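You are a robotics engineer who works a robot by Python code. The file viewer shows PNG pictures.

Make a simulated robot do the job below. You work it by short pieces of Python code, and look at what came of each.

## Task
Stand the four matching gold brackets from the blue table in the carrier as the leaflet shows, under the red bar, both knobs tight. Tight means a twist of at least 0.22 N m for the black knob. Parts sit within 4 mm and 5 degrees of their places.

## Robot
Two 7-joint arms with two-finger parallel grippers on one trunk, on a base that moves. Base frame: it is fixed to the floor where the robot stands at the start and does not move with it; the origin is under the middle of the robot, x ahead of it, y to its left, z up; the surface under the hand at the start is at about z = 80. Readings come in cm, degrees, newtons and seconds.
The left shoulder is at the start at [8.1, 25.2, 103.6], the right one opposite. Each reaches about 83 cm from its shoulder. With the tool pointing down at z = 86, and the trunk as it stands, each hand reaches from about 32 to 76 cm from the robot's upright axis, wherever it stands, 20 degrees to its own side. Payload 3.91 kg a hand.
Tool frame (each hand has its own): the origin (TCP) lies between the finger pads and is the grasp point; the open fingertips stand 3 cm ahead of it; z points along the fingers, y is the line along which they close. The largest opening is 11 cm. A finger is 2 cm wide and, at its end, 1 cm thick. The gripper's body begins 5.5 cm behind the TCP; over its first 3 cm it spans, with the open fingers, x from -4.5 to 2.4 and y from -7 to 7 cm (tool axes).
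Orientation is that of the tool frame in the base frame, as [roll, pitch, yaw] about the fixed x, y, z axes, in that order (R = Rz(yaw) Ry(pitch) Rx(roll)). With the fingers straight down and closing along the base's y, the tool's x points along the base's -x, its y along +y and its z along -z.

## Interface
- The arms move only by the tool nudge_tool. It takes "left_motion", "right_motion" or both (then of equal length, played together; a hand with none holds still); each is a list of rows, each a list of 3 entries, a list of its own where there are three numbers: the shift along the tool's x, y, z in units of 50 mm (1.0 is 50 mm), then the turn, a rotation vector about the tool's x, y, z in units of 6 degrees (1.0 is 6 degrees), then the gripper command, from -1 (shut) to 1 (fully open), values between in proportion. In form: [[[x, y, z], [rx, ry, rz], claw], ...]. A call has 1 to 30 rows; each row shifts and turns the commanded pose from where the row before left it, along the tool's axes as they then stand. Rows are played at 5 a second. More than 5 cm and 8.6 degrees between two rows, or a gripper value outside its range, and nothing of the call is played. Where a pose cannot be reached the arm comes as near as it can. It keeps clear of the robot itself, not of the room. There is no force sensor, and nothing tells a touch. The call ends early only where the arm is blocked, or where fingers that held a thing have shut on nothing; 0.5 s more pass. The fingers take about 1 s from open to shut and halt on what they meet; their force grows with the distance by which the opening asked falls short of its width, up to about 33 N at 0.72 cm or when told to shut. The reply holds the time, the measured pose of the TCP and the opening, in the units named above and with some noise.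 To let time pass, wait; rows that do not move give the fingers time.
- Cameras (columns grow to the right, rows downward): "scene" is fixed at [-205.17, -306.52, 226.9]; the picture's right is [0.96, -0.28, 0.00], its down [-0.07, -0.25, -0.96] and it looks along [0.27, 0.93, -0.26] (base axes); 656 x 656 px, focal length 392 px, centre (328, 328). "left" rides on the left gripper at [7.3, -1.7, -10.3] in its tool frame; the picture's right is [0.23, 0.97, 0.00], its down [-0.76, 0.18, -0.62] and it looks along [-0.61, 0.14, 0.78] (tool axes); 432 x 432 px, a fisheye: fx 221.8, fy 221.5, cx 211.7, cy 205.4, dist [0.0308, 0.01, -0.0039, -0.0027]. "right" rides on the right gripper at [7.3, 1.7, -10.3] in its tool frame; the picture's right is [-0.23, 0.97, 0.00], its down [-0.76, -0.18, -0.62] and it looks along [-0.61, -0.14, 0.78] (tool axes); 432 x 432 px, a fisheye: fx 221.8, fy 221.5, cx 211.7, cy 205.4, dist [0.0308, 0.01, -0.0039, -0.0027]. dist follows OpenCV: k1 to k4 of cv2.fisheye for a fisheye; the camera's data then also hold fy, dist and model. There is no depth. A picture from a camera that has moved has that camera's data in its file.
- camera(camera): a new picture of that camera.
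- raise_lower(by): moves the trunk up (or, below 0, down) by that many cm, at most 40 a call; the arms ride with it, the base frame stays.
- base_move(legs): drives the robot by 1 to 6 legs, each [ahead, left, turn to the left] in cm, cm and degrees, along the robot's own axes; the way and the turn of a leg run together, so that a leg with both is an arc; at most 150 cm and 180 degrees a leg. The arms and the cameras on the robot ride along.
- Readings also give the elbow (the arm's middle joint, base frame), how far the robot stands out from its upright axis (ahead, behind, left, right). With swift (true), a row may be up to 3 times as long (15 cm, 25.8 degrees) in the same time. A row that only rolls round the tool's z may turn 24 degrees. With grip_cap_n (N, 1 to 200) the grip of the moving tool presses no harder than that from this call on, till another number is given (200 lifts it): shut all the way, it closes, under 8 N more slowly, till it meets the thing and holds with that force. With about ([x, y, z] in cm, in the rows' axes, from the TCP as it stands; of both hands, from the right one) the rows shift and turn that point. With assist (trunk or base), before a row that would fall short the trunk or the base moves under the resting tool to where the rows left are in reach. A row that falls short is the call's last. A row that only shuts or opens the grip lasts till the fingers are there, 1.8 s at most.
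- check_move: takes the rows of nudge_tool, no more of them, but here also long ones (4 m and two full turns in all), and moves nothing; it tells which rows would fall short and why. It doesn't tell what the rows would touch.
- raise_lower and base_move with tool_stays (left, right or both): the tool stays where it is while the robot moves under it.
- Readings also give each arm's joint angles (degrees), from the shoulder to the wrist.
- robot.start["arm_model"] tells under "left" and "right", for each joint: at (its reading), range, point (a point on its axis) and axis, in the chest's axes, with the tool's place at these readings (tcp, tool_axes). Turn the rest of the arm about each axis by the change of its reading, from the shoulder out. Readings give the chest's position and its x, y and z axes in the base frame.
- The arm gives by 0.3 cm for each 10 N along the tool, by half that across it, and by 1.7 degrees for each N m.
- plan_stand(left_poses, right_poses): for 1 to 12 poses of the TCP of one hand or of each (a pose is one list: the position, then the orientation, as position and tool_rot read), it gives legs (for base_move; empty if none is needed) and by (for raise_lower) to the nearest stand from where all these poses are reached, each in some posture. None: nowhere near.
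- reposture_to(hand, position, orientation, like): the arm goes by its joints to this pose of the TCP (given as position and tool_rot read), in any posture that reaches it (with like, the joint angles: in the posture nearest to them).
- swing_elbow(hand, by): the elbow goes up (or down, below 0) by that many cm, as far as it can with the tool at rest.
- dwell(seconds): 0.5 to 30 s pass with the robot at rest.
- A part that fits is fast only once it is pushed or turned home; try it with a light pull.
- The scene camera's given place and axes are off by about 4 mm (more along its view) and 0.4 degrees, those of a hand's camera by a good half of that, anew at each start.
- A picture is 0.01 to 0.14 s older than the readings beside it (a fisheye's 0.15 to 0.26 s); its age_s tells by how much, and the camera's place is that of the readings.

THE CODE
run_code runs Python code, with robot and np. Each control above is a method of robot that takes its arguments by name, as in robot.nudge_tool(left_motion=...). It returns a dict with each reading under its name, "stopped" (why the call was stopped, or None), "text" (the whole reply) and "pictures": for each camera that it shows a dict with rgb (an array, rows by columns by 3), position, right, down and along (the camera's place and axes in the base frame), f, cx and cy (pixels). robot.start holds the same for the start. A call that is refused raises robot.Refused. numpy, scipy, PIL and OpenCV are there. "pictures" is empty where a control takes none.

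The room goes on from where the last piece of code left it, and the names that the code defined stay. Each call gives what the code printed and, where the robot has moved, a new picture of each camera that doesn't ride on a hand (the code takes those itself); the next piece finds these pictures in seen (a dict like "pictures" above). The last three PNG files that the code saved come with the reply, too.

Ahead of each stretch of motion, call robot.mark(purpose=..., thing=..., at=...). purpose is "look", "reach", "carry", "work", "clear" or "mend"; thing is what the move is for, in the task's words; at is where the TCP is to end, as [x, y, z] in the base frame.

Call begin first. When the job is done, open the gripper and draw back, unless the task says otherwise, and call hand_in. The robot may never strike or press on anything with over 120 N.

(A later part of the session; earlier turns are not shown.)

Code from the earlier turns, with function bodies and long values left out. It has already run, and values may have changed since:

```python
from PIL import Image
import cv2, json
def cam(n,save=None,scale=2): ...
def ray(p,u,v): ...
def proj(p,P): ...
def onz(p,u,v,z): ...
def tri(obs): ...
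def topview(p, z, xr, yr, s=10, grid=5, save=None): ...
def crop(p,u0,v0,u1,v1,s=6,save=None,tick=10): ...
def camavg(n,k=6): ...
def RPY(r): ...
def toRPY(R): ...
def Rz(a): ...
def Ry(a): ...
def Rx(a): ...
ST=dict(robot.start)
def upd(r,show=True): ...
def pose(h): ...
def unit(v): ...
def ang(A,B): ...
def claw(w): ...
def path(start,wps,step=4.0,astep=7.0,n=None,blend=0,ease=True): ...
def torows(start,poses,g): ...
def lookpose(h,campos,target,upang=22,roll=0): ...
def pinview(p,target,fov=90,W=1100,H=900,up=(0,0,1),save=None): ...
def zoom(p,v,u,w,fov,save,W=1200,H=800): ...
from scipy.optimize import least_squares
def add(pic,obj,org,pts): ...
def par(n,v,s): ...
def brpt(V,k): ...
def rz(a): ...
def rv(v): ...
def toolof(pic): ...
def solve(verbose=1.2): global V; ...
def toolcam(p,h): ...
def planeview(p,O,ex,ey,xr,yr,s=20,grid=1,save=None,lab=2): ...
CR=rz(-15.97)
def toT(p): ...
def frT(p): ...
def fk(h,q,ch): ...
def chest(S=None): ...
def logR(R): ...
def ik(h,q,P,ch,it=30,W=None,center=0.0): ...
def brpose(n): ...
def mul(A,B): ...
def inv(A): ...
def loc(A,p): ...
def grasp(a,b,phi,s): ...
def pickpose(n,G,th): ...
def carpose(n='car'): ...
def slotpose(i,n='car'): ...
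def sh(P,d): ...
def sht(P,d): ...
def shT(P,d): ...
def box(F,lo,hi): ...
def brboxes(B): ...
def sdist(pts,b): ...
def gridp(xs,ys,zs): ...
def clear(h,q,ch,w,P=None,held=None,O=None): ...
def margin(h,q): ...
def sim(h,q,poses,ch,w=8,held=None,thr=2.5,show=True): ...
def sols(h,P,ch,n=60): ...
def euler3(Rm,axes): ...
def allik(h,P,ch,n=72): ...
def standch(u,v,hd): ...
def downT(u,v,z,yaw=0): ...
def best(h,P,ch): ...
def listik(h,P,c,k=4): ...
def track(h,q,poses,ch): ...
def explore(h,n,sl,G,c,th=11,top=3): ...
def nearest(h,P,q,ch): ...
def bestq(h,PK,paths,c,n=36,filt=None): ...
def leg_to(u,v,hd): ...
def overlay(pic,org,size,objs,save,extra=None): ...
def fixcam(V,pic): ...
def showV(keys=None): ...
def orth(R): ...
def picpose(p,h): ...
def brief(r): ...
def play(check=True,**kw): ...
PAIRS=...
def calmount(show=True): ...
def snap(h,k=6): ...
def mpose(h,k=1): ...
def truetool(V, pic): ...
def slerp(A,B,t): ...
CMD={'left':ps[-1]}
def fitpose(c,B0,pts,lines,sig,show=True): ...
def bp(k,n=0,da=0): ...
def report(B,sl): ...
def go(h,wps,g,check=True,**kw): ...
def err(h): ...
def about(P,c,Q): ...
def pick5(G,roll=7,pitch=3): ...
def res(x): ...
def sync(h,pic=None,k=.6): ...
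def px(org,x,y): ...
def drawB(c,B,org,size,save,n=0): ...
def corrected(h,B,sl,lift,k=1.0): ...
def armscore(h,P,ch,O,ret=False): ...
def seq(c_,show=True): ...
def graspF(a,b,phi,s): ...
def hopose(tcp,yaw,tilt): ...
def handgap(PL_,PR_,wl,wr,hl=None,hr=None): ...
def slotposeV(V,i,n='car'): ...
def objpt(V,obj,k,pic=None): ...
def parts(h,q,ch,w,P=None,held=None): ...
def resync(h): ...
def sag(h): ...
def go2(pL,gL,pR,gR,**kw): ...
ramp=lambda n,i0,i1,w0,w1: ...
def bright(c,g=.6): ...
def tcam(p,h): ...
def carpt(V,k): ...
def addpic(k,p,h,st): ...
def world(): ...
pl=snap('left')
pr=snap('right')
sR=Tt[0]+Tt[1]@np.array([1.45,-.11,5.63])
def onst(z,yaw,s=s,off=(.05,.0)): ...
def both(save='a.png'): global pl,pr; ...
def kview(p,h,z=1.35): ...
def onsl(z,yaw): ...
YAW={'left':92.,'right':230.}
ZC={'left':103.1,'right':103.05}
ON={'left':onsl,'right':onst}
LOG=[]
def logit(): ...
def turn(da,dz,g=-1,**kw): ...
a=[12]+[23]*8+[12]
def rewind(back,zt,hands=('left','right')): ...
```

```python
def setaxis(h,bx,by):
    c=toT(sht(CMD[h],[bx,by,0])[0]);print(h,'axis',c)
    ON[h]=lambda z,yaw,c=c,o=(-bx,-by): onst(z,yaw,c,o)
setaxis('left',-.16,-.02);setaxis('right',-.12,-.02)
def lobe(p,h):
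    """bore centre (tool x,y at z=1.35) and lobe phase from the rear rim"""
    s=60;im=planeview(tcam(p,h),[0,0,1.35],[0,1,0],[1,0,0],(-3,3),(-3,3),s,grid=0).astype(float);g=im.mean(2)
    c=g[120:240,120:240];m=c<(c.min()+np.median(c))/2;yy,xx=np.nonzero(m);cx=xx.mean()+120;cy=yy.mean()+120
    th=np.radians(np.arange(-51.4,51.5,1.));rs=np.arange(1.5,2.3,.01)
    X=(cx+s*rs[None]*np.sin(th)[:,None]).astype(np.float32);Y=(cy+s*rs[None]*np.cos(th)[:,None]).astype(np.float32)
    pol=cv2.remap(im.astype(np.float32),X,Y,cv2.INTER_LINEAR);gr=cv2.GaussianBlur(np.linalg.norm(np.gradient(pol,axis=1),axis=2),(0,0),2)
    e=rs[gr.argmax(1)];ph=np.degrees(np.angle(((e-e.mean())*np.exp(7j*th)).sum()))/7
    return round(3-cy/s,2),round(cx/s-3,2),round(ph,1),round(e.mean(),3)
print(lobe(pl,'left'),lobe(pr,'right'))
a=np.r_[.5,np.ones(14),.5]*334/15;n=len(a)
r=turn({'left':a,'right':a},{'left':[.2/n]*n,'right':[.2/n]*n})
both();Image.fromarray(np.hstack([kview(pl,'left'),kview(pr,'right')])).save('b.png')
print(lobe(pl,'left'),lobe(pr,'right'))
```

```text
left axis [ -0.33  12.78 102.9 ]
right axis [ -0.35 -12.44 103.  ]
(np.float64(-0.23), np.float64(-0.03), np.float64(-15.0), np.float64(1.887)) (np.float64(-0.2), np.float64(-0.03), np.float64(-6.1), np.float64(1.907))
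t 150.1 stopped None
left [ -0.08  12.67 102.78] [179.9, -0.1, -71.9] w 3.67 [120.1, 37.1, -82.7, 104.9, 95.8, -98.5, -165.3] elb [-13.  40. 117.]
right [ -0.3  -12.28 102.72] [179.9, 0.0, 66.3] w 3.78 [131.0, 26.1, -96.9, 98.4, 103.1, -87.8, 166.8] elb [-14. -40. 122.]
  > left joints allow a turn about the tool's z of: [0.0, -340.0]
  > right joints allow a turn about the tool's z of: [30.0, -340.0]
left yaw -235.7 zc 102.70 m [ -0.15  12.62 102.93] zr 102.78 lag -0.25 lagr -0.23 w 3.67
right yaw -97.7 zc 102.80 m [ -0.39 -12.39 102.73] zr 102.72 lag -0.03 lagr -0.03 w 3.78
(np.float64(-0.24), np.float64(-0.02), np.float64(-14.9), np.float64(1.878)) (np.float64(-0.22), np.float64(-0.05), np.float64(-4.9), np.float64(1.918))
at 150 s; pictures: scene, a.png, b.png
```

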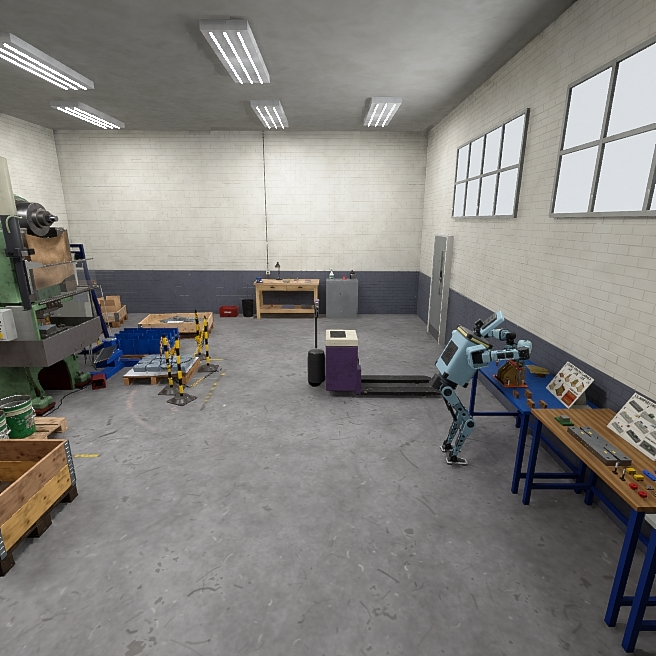

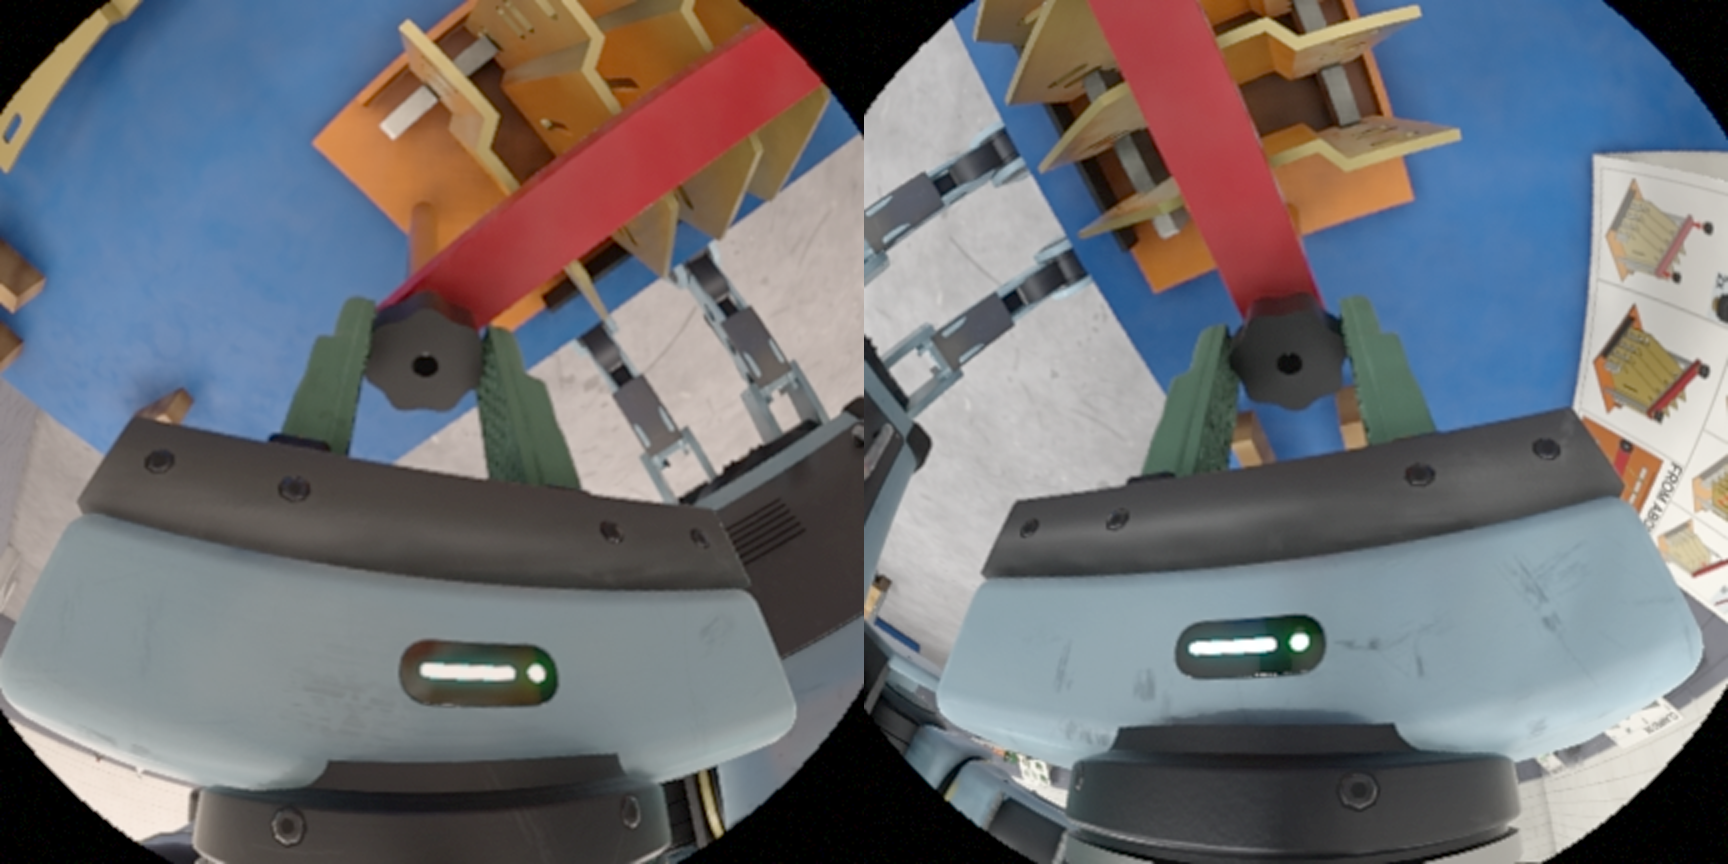

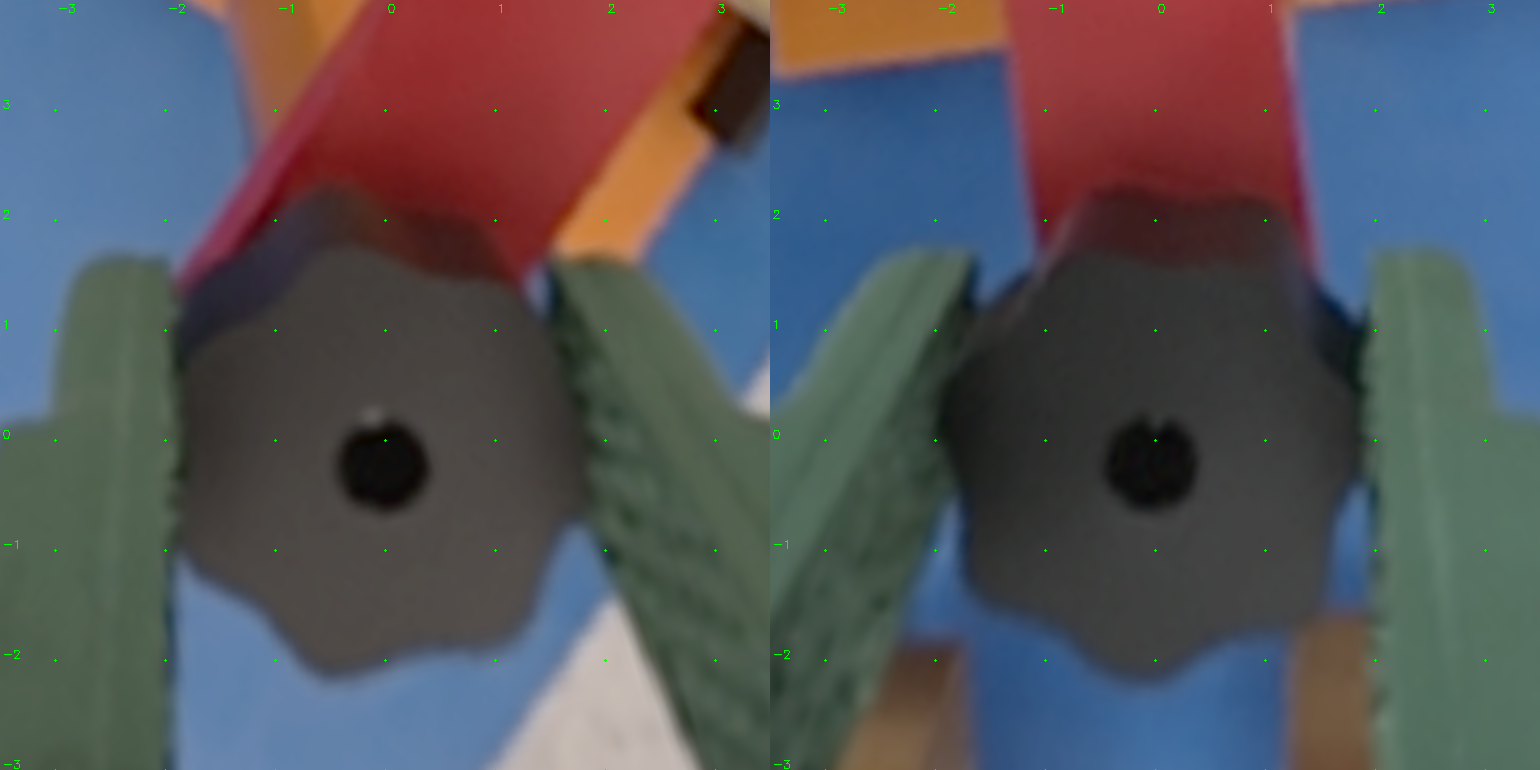

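```python
AX={'left':np.array([-.33,12.76,0]),'right':np.array([-.35,-12.44,0])}
for h in AX: ON[h]=lambda z,yaw,c=AX[h]: onst(z,yaw,c,(0,0))
r=rewind({'left':332.2,'right':316.5},{'left':102.72,'right':102.85})
both();Image.fromarray(np.hstack([kview(pl,'left'),kview(pr,'right')])).save('b.png')
print(lobe(pl,'left'),lobe(pr,'right'))
```

```text
t 155.7 stopped None
left [ -0.19  12.61 102.76] [179.8, 0.1, -99.3] w 3.8 [133.8, 36.9, -99.4, 105.0, 103.9, -87.9, 165.4] elb [-14.  40. 122.]
right [ -0.28 -12.22 102.82] [179.9, -0.1, 23.0] w 3.72 [120.2, 26.3, -82.2, 98.6, 94.9, -98.8, -148.2] elb [-13. -40. 117.]
  > left joints allow a turn about the tool's z of: [340.0, -10.0]
  > right joints allow a turn about the tool's z of: [320.0, -20.0]
left yaw 96.5 zc 102.72 m [ -0.25  12.76 102.76] zr 102.76 lag 0.08 lagr 0.17 w 3.8
right yaw 218.8 zc 102.85 m [ -0.58 -12.49 102.82] zr 102.82 lag 0.08 lagr 0.17 w 3.72
(np.float64(-0.05), np.float64(-0.02), np.float64(12.7), np.float64(1.878)) (np.float64(-0.02), np.float64(-0.03), np.float64(-10.5), np.float64(1.947))
at 156 s; pictures: scene, a.png, b.png
```

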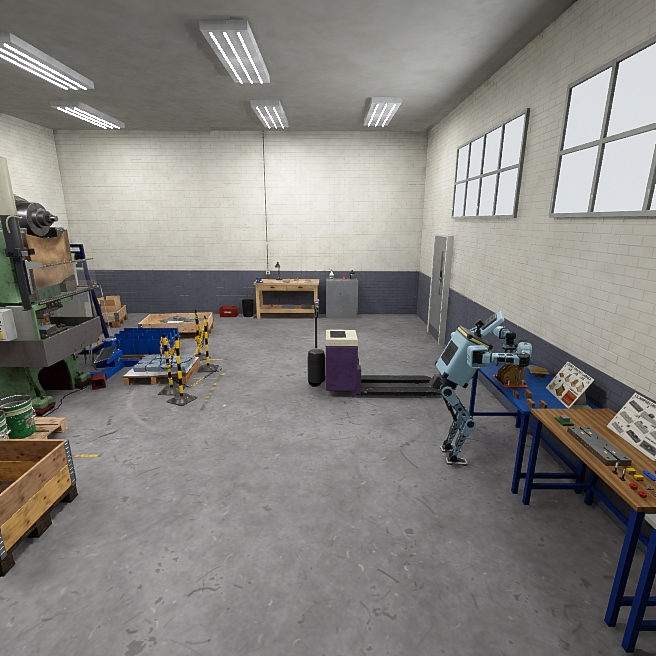

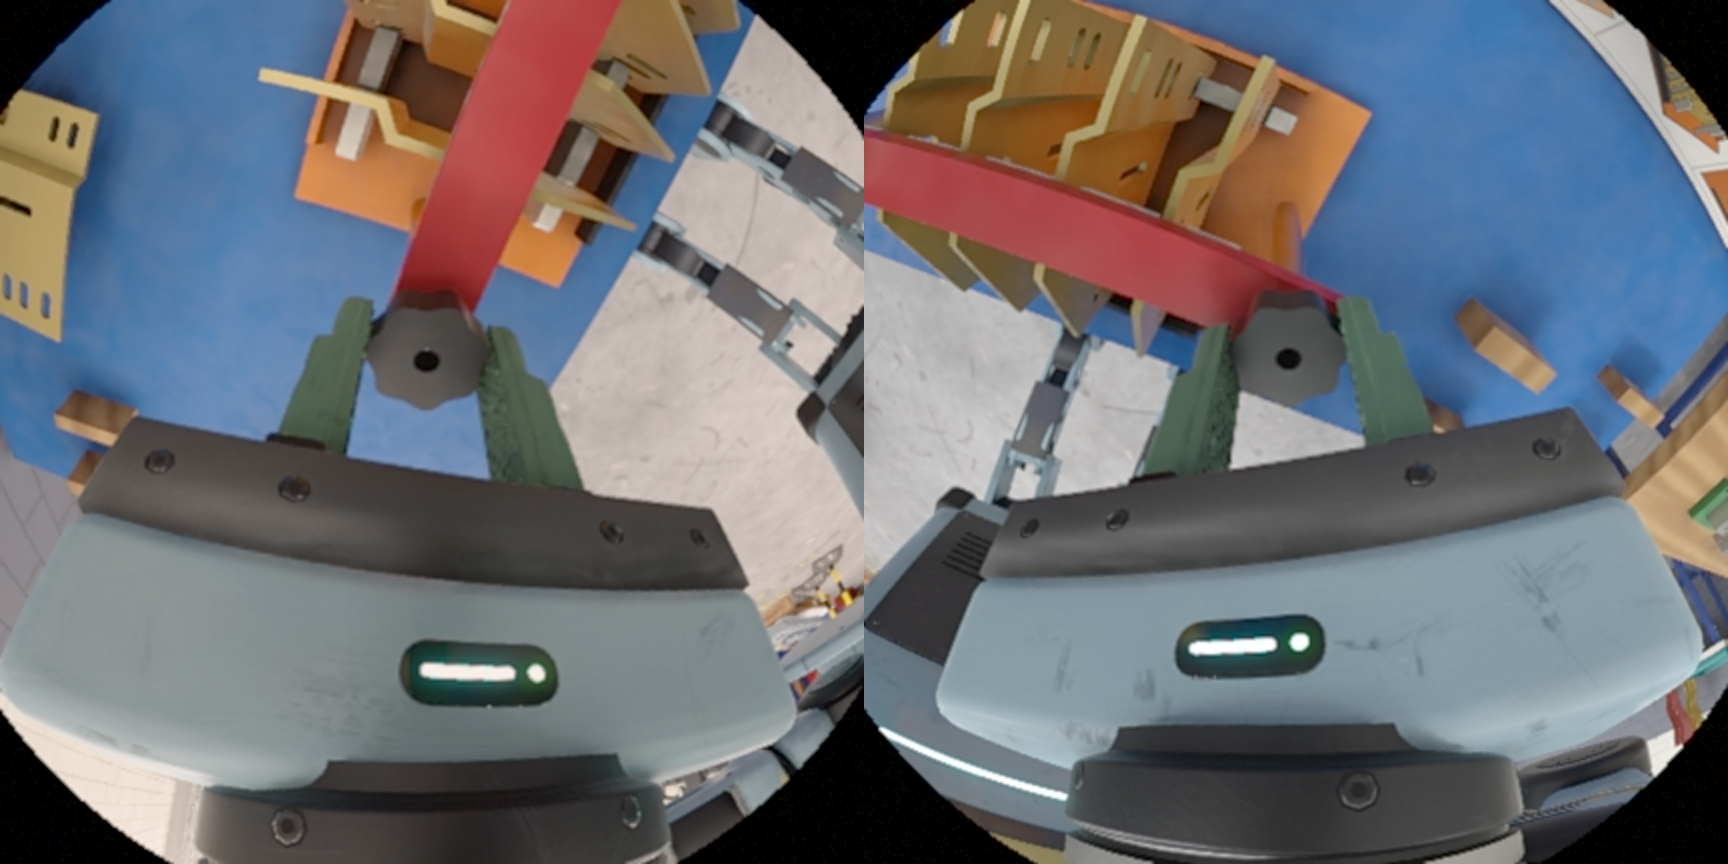

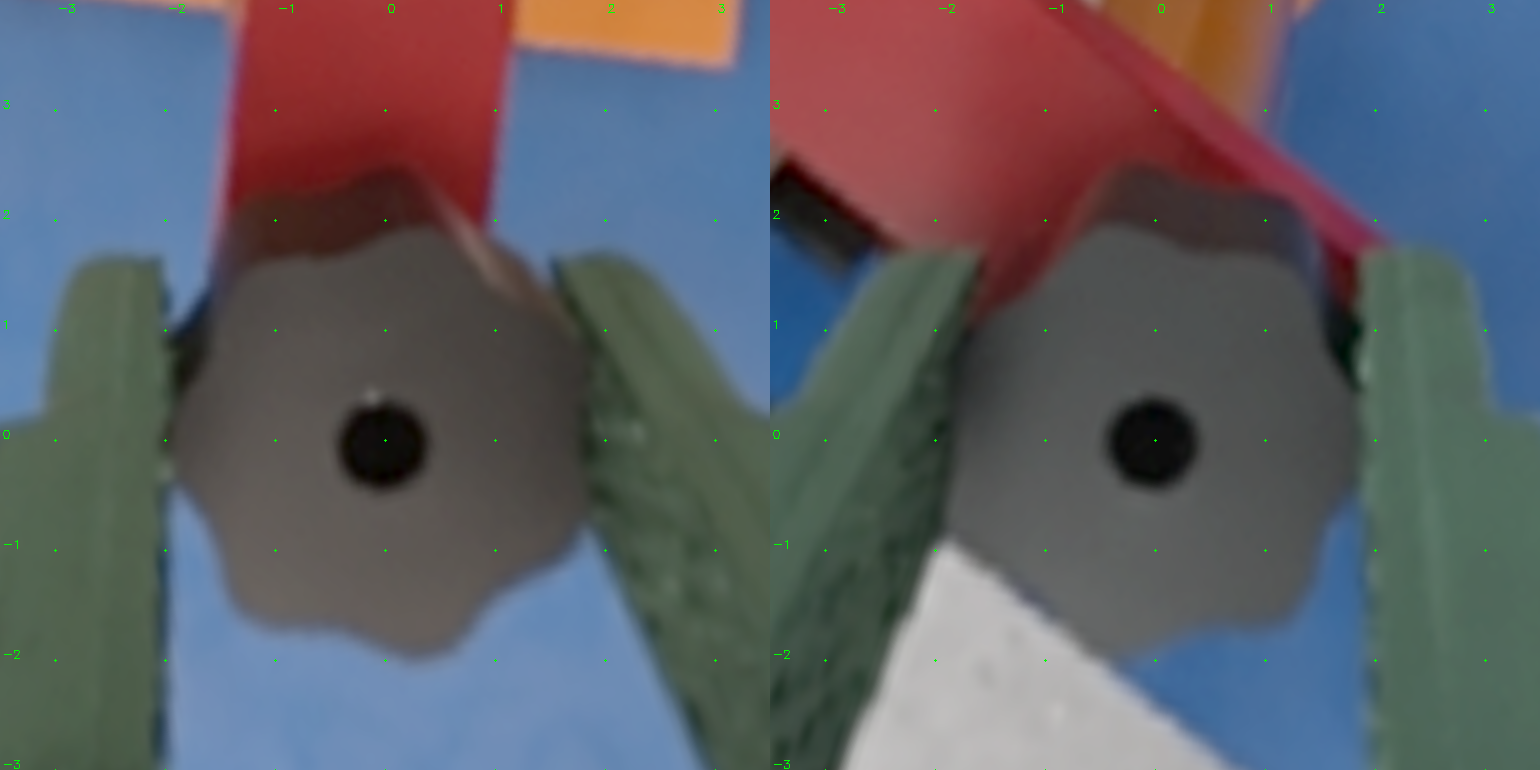

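```python
PH={'left':lobe(pl,'left')[2],'right':lobe(pr,'right')[2]}
YEND={'left':-236.,'right':-98.}
def run(hands,seg=80,pitch=.18):
    global pl,pr
    while True:
        rem={h:YAW[h]-YEND[h] for h in hands}
        if max(rem.values())<3: return 'end'
        k=max(1,round(max(rem.values())/seg))
        w=np.array([14,22,22,18,6.]);w/=w.sum()
        da={h:w*min(rem[h]/k,88) for h in hands}
        r=turn(da,{h:da[h]/360*pitch for h in hands})
        hit=[]
        for h in hands:
            p=camavg(h,4);o=lobe(p,h);d=(o[2]-PH[h]+25.7)%51.43-25.7;print('   ',h,o,'slip %.1f'%d)
            if abs(d)>3.5: hit.append(h)
        if hit or r['stopped']: return hit
print(run(('left','right')))
both();Image.fromarray(np.hstack([kview(pl,'left'),kview(pr,'right')])).save('b.png')
```

```text
t 157.1 stopped None
left [ -0.17  12.58 102.73] [179.9, 0.3, 177.6] w 3.8 [129.0, 37.3, -93.7, 105.3, 100.6, -91.4, 83.4] elb [-14.  40. 121.]
right [ -0.29 -12.2  102.79] [-179.9, -0.3, -56.5] w 3.67 [121.5, 26.4, -84.3, 98.7, 95.7, -97.2, -68.8] elb [-13. -40. 117.]
  > left joints allow a turn about the tool's z of: [250.0, -90.0]
  > right joints allow a turn about the tool's z of: [240.0, -100.0]
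left yaw 13.4 zc 102.68 m [ -0.3   12.74 102.75] zr 102.73 lag 0.27 lagr 0.20 w 3.8
right yaw 139.6 zc 102.81 m [ -0.6  -12.26 102.72] zr 102.79 lag -0.29 lagr -0.13 w 3.67
    left (np.float64(-0.06), np.float64(-0.02), np.float64(13.0), np.float64(1.867)) slip 0.3
    right (np.float64(-0.01), np.float64(-0.04), np.float64(-12.2), np.float64(1.919)) slip -1.7
t 158.6 stopped None
left [ -0.17  12.73 102.72] [179.8, 0.2, 94.3] w 3.73 [126.1, 37.7, -89.8, 105.4, 99.1, -93.7, 0.5] elb [-14.  40. 119.]
right [ -0.28 -12.33 102.83] [-179.8, 0.3, -135.8] w 3.67 [124.2, 26.7, -87.5, 98.8, 97.7, -94.6, 10.2] elb [-13. -40. 119.]
  > left joints allow a turn about the tool's z of: [170.0, -170.0]
  > right joints allow a turn about the tool's z of: [160.0, -180.0]
left yaw -69.7 zc 102.64 m [ -0.32  12.55 102.78] zr 102.72 lag 0.03 lagr 0.02 w 3.73
right yaw 60.4 zc 102.77 m [ -0.34 -12.16 102.81] zr 102.83 lag -0.29 lagr -0.23 w 3.67
    left (np.float64(-0.05), np.float64(-0.03), np.float64(12.5), np.float64(1.904)) slip -0.2
    right (np.float64(-0.03), np.float64(-0.04), np.float64(-11.2), np.float64(1.897)) slip -0.7
t 160.0 stopped None
left [ -0.2   12.75 102.68] [179.9, -0.1, 10.9] w 3.75 [122.4, 37.5, -85.3, 105.3, 97.0, -96.8, -82.4] elb [-13.  40. 118.]
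right [ -0.28 -12.34 102.79] [179.8, 0.3, 145.1] w 3.67 [127.5, 26.7, -92.0, 98.8, 100.0, -91.4, 88.9] elb [-14. -40. 120.]
  > left joints allow a turn about the tool's z of: [90.0, -260.0]
  > right joints allow a turn about the tool's z of: [80.0, -260.0]
left yaw -152.9 zc 102.60 m [ -0.21  12.53 102.6 ] zr 102.68 lag -0.19 lagr -0.26 w 3.75
right yaw -18.8 zc 102.73 m [ -0.15 -12.43 102.69] zr 102.79 lag -0.18 lagr -0.13 w 3.67
    left (np.float64(-0.06), np.float64(-0.01), np.float64(13.5), np.float64(1.885)) slip 0.8
    right (np.float64(-0.03), np.float64(-0.03), np.float64(-11.0), np.float64(1.897)) slip -0.5
t 161.3 stopped None
left [ -0.1   12.7  102.71] [180.0, -0.1, -71.8] w 3.75 [120.0, 37.3, -82.7, 105.3, 95.7, -98.4, -165.1] elb [-13.  40. 117.]
right [ -0.1  -12.25 102.75] [179.7, -0.1, 65.9] w 3.67 [130.0, 26.6, -95.7, 98.8, 102.1, -88.6, 167.5] elb [-14. -40. 121.]
  > left joints allow a turn about the tool's z of: [0.0, -340.0]
  > right joints allow a turn about the tool's z of: [0.0, -340.0]
left yaw -236.0 zc 102.55 m [ -0.19  12.67 102.73] zr 102.71 lag 0.19 lagr 0.17 w 3.75
right yaw -98.0 zc 102.69 m [ -0.39 -12.43 102.64] zr 102.75 lag -0.19 lagr -0.13 w 3.67
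    left (np.float64(-0.06), np.float64(-0.03), np.float64(5.3), np.float64(1.944)) slip -7.4
    right (np.float64(-0.03), np.float64(-0.04), np.float64(-11.0), np.float64(1.927)) slip -0.5
['left']
at 161 s; pictures: scene, a.png, b.png
```

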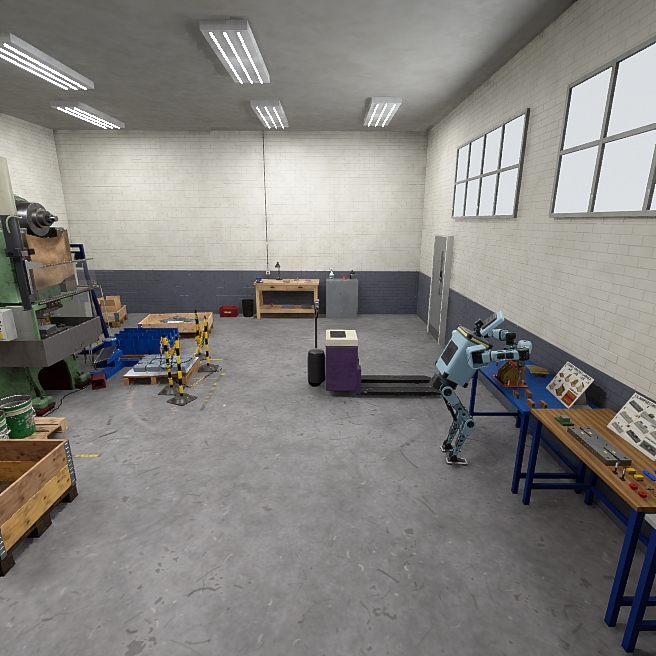

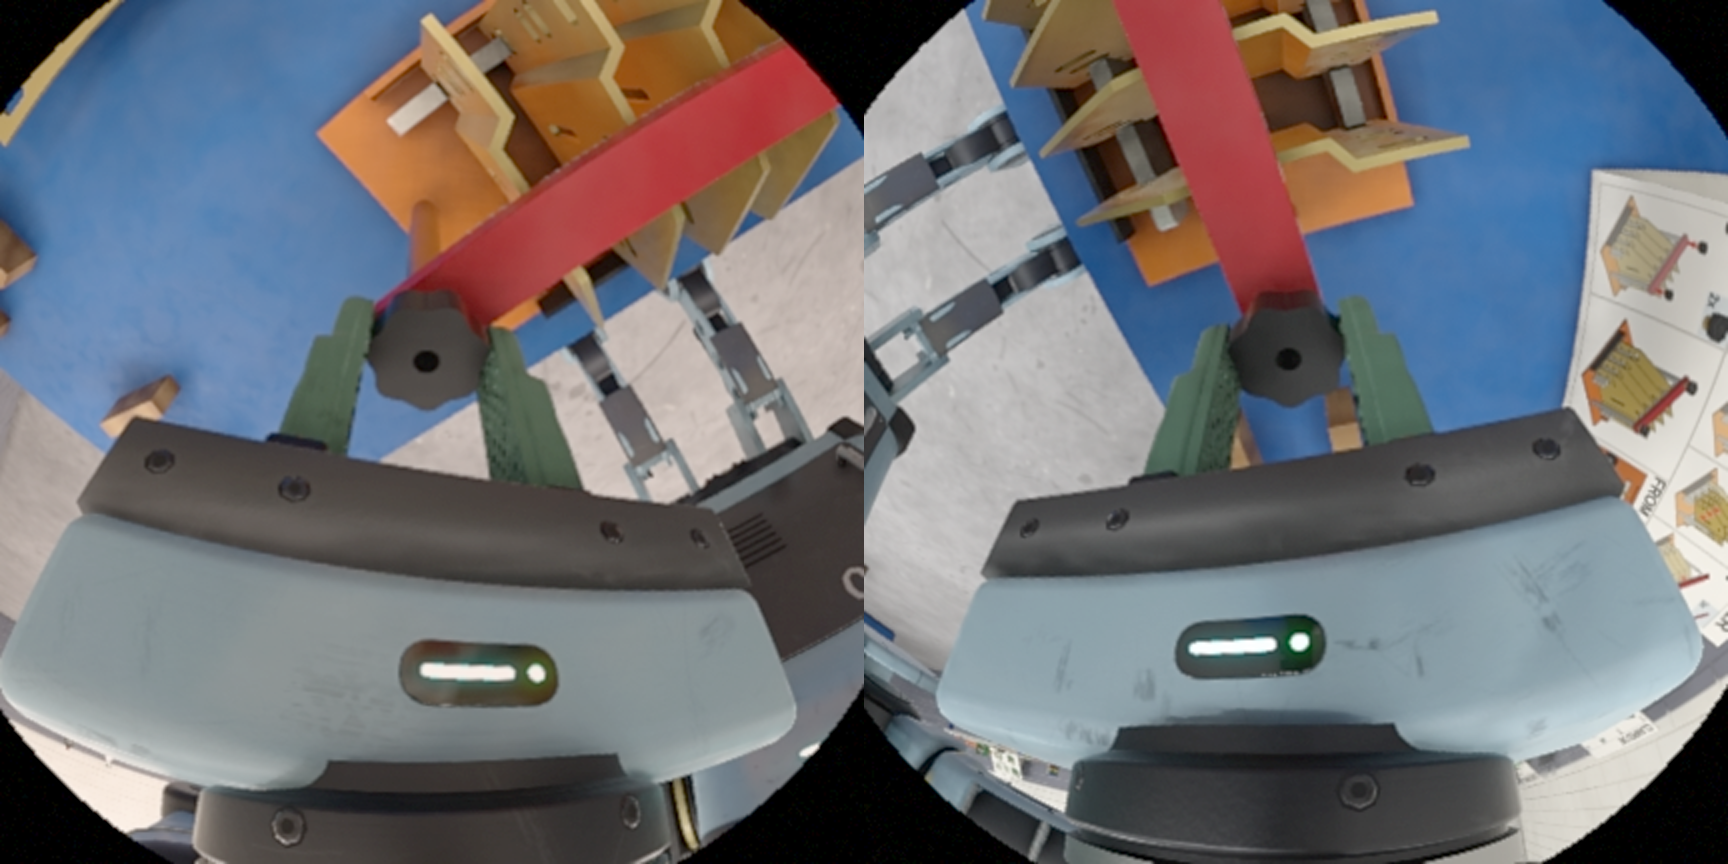

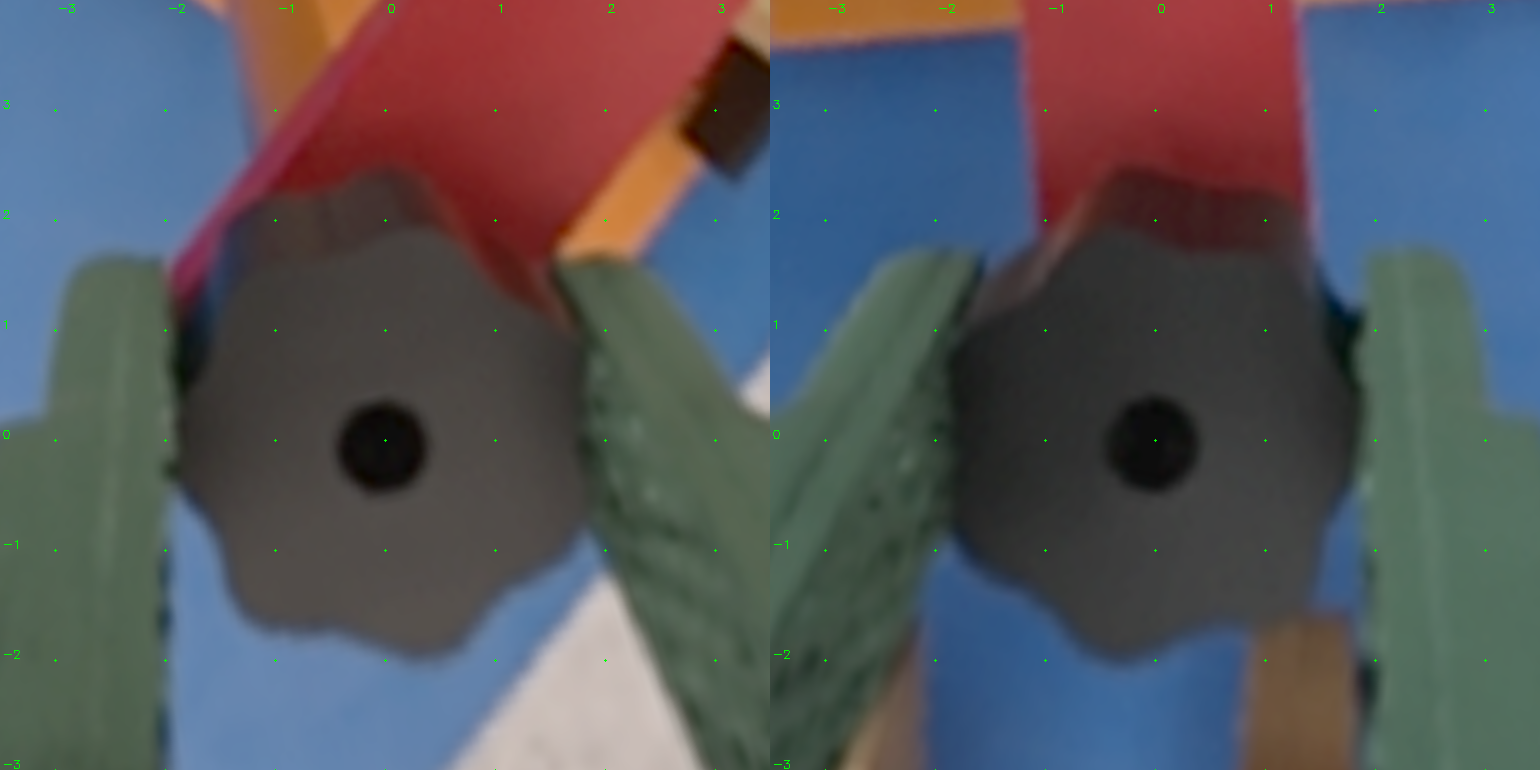

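```python
def lobe(p,h,z=1.35):
    s=60;im=planeview(tcam(p,h),[0,0,z],[0,1,0],[1,0,0],(-3,3),(-3,3),s,grid=0).astype(np.float32);g=im.mean(2)
    c=g[120:240,120:240];m=c<(c.min()+np.median(c))/2;yy,xx=np.nonzero(m);cx=xx.mean()+120;cy=yy.mean()+120
    th=np.radians(np.arange(-51.43,51.4,1.0286));rs=np.arange(1.5,2.3,.005)
    X=(cx+s*rs[None]*np.sin(th)[:,None]).astype(np.float32);Y=(cy+s*rs[None]*np.cos(th)[:,None]).astype(np.float32)
    pol=cv2.remap(im,X,Y,cv2.INTER_LINEAR);d=np.linalg.norm(pol-pol[:,:15].mean(1,keepdims=True),axis=2)
    e=[]
    for row in d:
        i=np.argmax(row>20);top=row[i:i+32].max();e.append(rs[np.argmax(row>top/2)])
    e=np.array(e);A=np.c_[np.ones_like(th),np.cos(7*th),np.sin(7*th)]
    co=least_squares(lambda x:A@x-e,[1.9,0,0],loss='soft_l1',f_scale=.02).x
    return round(float(3-cy/s),2),round(float(cx/s-3),2),round(float(np.degrees(np.arctan2(co[2],co[1]))/7),1),round(float(co[0]),3)
for h in('left','right'):
    for p,pos,rot in PAIRS[h][-9:]:
        print(h,'z %.2f %.2f'%(picpose(p,h)[0][2],pos[2]),'yaw',rot[2],lobe(p,h))
```

```text
left z 83.88 83.97 yaw 173.8 (-0.04, -0.03, 10.9, 1.863)
left z 106.11 106.28 yaw -114.1 (-0.04, -0.03, 11.2, 1.865)
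left z 103.11 103.19 yaw -104.0 (-0.04, -0.02, 10.9, 1.876)
left z 102.93 103.14 yaw 136.2 (-0.06, -0.02, 10.3, 1.851)
left z 102.94 103.02 yaw -71.4 (-0.06, -0.03, 10.6, 1.863)
left z 102.86 102.87 yaw -97.6 (-0.23, -0.03, -14.9, 1.869)
left z 102.93 102.78 yaw -71.9 (-0.24, -0.02, -14.7, 1.862)
left z 102.76 102.76 yaw -99.3 (-0.05, -0.02, 12.4, 1.859)
left z 102.73 102.71 yaw -71.8 (-0.06, -0.03, 14.1, 1.873)
right z 103.53 103.69 yaw 34.2 (-0.06, -0.0, 14.0, 1.843)
right z 103.14 103.30 yaw 34.1 (-0.05, 0.0, 14.3, 1.847)
right z 103.13 103.30 yaw 34.1 (-0.05, 0.0, 14.3, 1.846)
right z 103.16 103.13 yaw -86.0 (-0.05, -0.0, 17.0, 1.855)
right z 102.99 103.02 yaw 66.3 (-0.04, -0.02, 20.8, 1.878)
right z 102.91 102.86 yaw 40.5 (-0.2, -0.03, -5.9, 1.888)
right z 102.73 102.72 yaw 66.3 (-0.22, -0.05, -4.0, 1.89)
right z 102.82 102.82 yaw 23.0 (-0.02, -0.03, -12.9, 1.898)
right z 102.64 102.75 yaw 65.9 (-0.03, -0.04, -10.5, 1.9)
at 161 s; pictures: none, as the robot has not moved
```

```python
def rim(p,h,t0=-75,t1=75,z=1.35):
    s=60;im=planeview(tcam(p,h),[0,0,z],[0,1,0],[1,0,0],(-3,3),(-3,3),s,grid=0).astype(np.float32);g=im.mean(2)
    c=g[120:240,120:240];m=c<(c.min()+np.median(c))/2;yy,xx=np.nonzero(m);cx=xx.mean()+120;cy=yy.mean()+120
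    th=np.radians(np.arange(t0,t1,1.));rs=np.arange(1.5,2.3,.005)
    X=(cx+s*rs[None]*np.sin(th)[:,None]).astype(np.float32);Y=(cy+s*rs[None]*np.cos(th)[:,None]).astype(np.float32)
    lin=(im/255)**2.2*255
    pol=cv2.remap(im,X,Y,cv2.INTER_LINEAR);d=np.linalg.norm(pol-pol[:,:15].mean(1,keepdims=True),axis=2)
    e=[]
    for row in d:
        i=np.argmax(row>20);top=row[i:i+32].max();e.append(rs[np.argmax(row>top/2)])
    e=np.array(e);A=np.c_[np.cos(th)**2,np.sin(th)**2,np.cos(7*th),np.sin(7*th),np.cos(14*th),np.sin(14*th),np.sin(2*th)]
    o=least_squares(lambda x:A@x-e,[1.9,1.9,0,0,0,0,0],loss='cauchy',f_scale=.02)
    return o.x[:2].round(3),np.median(abs(o.fun)).round(3),round(np.sqrt(m.sum()/np.pi)/s,3)
np.set_printoptions(precision=3)
for h,t in(('left',(-72,58)),('right',(-58,72))):
    for p,pos,rot in PAIRS[h][-9:]:
        print(h,'z %.2f %.2f'%(picpose(p,h)[0][2],pos[2]),rim(p,h,*t))
np.set_printoptions(precision=2)
ims=[planeview(bright(tcam(PAIRS['right'][i][0],'right')),[0,0,1.35],[0,1,0],[1,0,0],(-2.5,2.5),(-2.5,3),80,lab=1) for i in(-9,-7,-6,-5,-4,-3,-2,-1)]
Image.fromarray(np.vstack([np.hstack(ims[:4]),np.hstack(ims[4:])])).save('a.png')
```

```text
left z 83.88 83.97 (array([1.86 , 1.879]), np.float64(0.004), np.float64(0.415))
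left z 106.11 106.28 (array([1.863, 1.872]), np.float64(0.004), np.float64(0.408))
left z 103.11 103.19 (array([1.876, 1.877]), np.float64(0.005), np.float64(0.411))
left z 102.93 103.14 (array([1.847, 1.867]), np.float64(0.005), np.float64(0.419))
left z 102.94 103.02 (array([1.861, 1.873]), np.float64(0.005), np.float64(0.415))
left z 102.86 102.87 (array([1.866, 1.883]), np.float64(0.007), np.float64(0.41))
left z 102.93 102.78 (array([1.859, 1.871]), np.float64(0.006), np.float64(0.411))
left z 102.76 102.76 (array([1.856, 1.872]), np.float64(0.006), np.float64(0.409))
left z 102.73 102.71 (array([1.871, 1.875]), np.float64(0.006), np.float64(0.414))
right z 103.53 103.69 (array([1.839, 1.861]), np.float64(0.007), np.float64(0.407))
right z 103.14 103.30 (array([1.844, 1.858]), np.float64(0.004), np.float64(0.409))
right z 103.13 103.30 (array([1.844, 1.856]), np.float64(0.005), np.float64(0.409))
right z 103.16 103.13 (array([1.844, 1.889]), np.float64(0.008), np.float64(0.411))
right z 102.99 103.02 (array([1.874, 1.888]), np.float64(0.005), np.float64(0.417))
right z 102.91 102.86 (array([1.89 , 1.888]), np.float64(0.005), np.float64(0.419))
right z 102.73 102.72 (array([1.887, 1.898]), np.float64(0.008), np.float64(0.414))
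right z 102.82 102.82 (array([1.889, 1.914]), np.float64(0.009), np.float64(0.413))
right z 102.64 102.75 (array([1.898, 1.906]), np.float64(0.007), np.float64(0.419))
at 161 s; pictures: a.png
```

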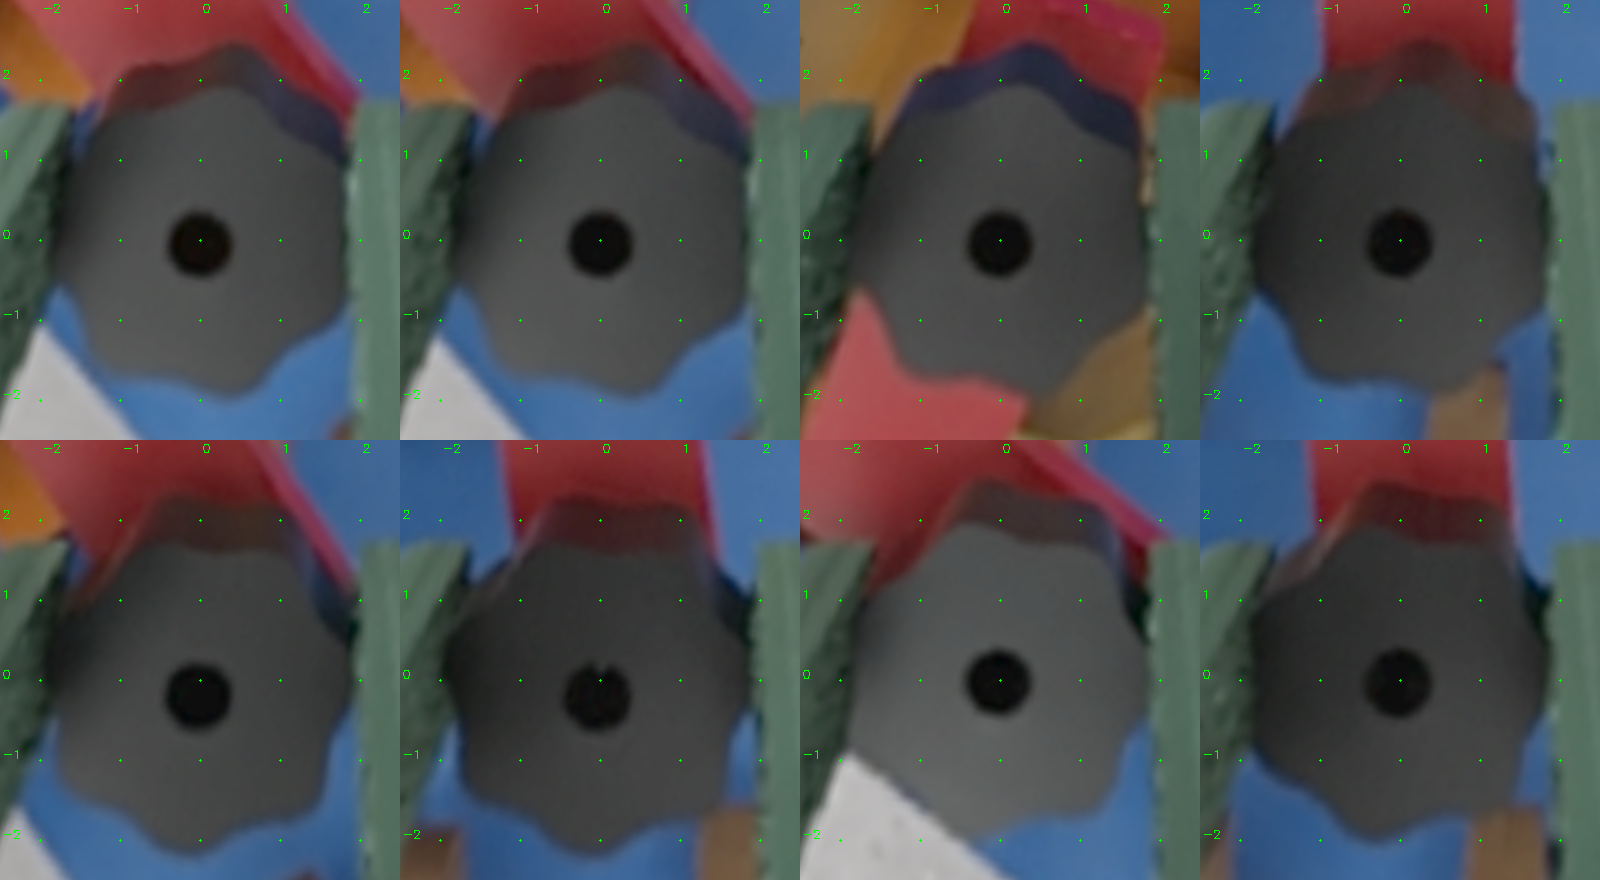

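```python
robot.mark(purpose='work',thing='right black knob',at=(CMD['right'][0]+[0,0,.3]).round(1).tolist())
r=upd(robot.dwell(seconds=.5),False);logit()
p0=snap('right')
r=turn({'right':[0,0,0,0]},{'right':[-.17,-.17,0,0]})
p1=snap('right')
print(lobe(p0,'right'),lobe(p1,'right'),rim(p0,'right',-58,72),rim(p1,'right',-58,72))
def flow(p0,p1):
    g0,g1=[cv2.cvtColor(p['rgb'],cv2.COLOR_RGB2GRAY) for p in(p0,p1)]
    pts=cv2.goodFeaturesToTrack(g0[:210],40,.02,12);q,st,e=cv2.calcOpticalFlowPyrLK(g0,g1,pts,None,winSize=(11,11))
    for a,b in zip(pts[:,0],q[:,0]): print(a,(b-a).round(2),end=' | ')
flow(p0,p1)
d=np.clip(128+3*(p1['rgb'].astype(int)-p0['rgb']),0,255).astype(np.uint8)
Image.fromarray(cv2.resize(np.hstack([bright(p1)['rgb'],d]),None,fx=2,fy=2,interpolation=cv2.INTER_CUBIC)).save('a.png')
```

```text
left yaw -236.0 zc 102.55 m [ -0.19  12.67 102.73] zr 102.71 lag 0.16 lagr 0.07 w 3.75
right yaw -98.0 zc 102.69 m [ -0.4  -12.43 102.64] zr 102.75 lag -0.21 lagr -0.13 w 3.67
t 162.6 stopped None
left [ -0.1   12.7  102.71] [-180.0, -0.2, -71.9] w 3.75 [120.0, 37.4, -82.7, 105.4, 95.7, -98.4, -165.2] elb [-13.  40. 117.]
right [ -0.1  -12.25 102.75] [179.6, 0.0, 65.8] w 3.67 [130.0, 26.6, -95.7, 98.9, 102.1, -88.6, 167.7] elb [-14. -40. 122.]
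  > right joints allow a turn about the tool's z of: [30.0, -340.0]
left yaw -236.0 zc 102.55 m [ -0.19  12.67 102.73] zr 102.71 lag 0.15 lagr 0.07 w 3.75
right yaw -98.0 zc 103.03 m [ -0.4  -12.43 102.64] zr 102.75 lag -0.26 lagr -0.23 w 3.67
(-0.03, -0.03, -10.5, 1.892) (-0.03, -0.04, -10.4, 1.895) (array([1.89, 1.9 ]), np.float64(0.007), np.float64(0.414)) (array([1.89, 1.9 ]), np.float64(0.006), np.float64(0.415))
[407. 138.] [ 0.03 -0.2 ] | [361. 207.] [-0.   -0.09] | [404. 202.] [ 0.07 -0.19] | [421. 186.] [ 0.06 -0.19] | [385. 150.] [ 0.04 -0.18] | [423. 113.] [ 0.04 -0.2 ] | [ 28. 179.] [0.14 0.08] | [373. 204.] [ 0.03 -0.24] | [42. 12.] [-0.11  0.11] | [365.  76.] [-0.01 -0.07] | [427. 134.] [ 0.07 -0.19] | [ 22. 198.] [0.09 0.  ] | [ 49. 185.] [0.12 0.02] | [275.   4.] [-0.15 -0.13] | [ 13. 186.] [0.16 0.08] | [  3. 171.] [0.17 0.16] | [29. 88.] [0.   0.06] | [  9. 122.] [0.05 0.15] | [240.   7.] [-0.06 -0.06] | [ 40. 168.] [0.21 0.03] | [ 65. 148.] [ 0.14 -0.01] | [412. 105.] [ 0.03 -0.21] | [247.  26.] [-0.14 -0.1 ] | [384.  87.] [ 0.02 -0.22] | [410. 181.] [ 0.03 -0.2 ] | [ 39. 101.] [0.05 0.04] | [218.  14.] [-0.1  -0.06] | [77. 81.] [-0.03  0.06] | [379. 138.] [ 0.05 -0.23] | [100. 120.] [-0.02  0.01] | [ 74. 163.] [ 0.15 -0.04] | [295.  62.] [-0.09 -0.14] | [369. 176.] [ 0.05 -0.2 ] | [257.  56.] [-0.08 -0.17] | [408. 125.] [ 0.06 -0.22] | [68. 63.] [-0.04  0.04] | [ 81. 153.] [0.06 0.05] | [ 21. 114.] [ 0.23 -0.02] | [  2. 109.] [0.1  0.07] | [268.  76.] [ 0.09 -0.09] |
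at 163 s; pictures: scene, a.png
```

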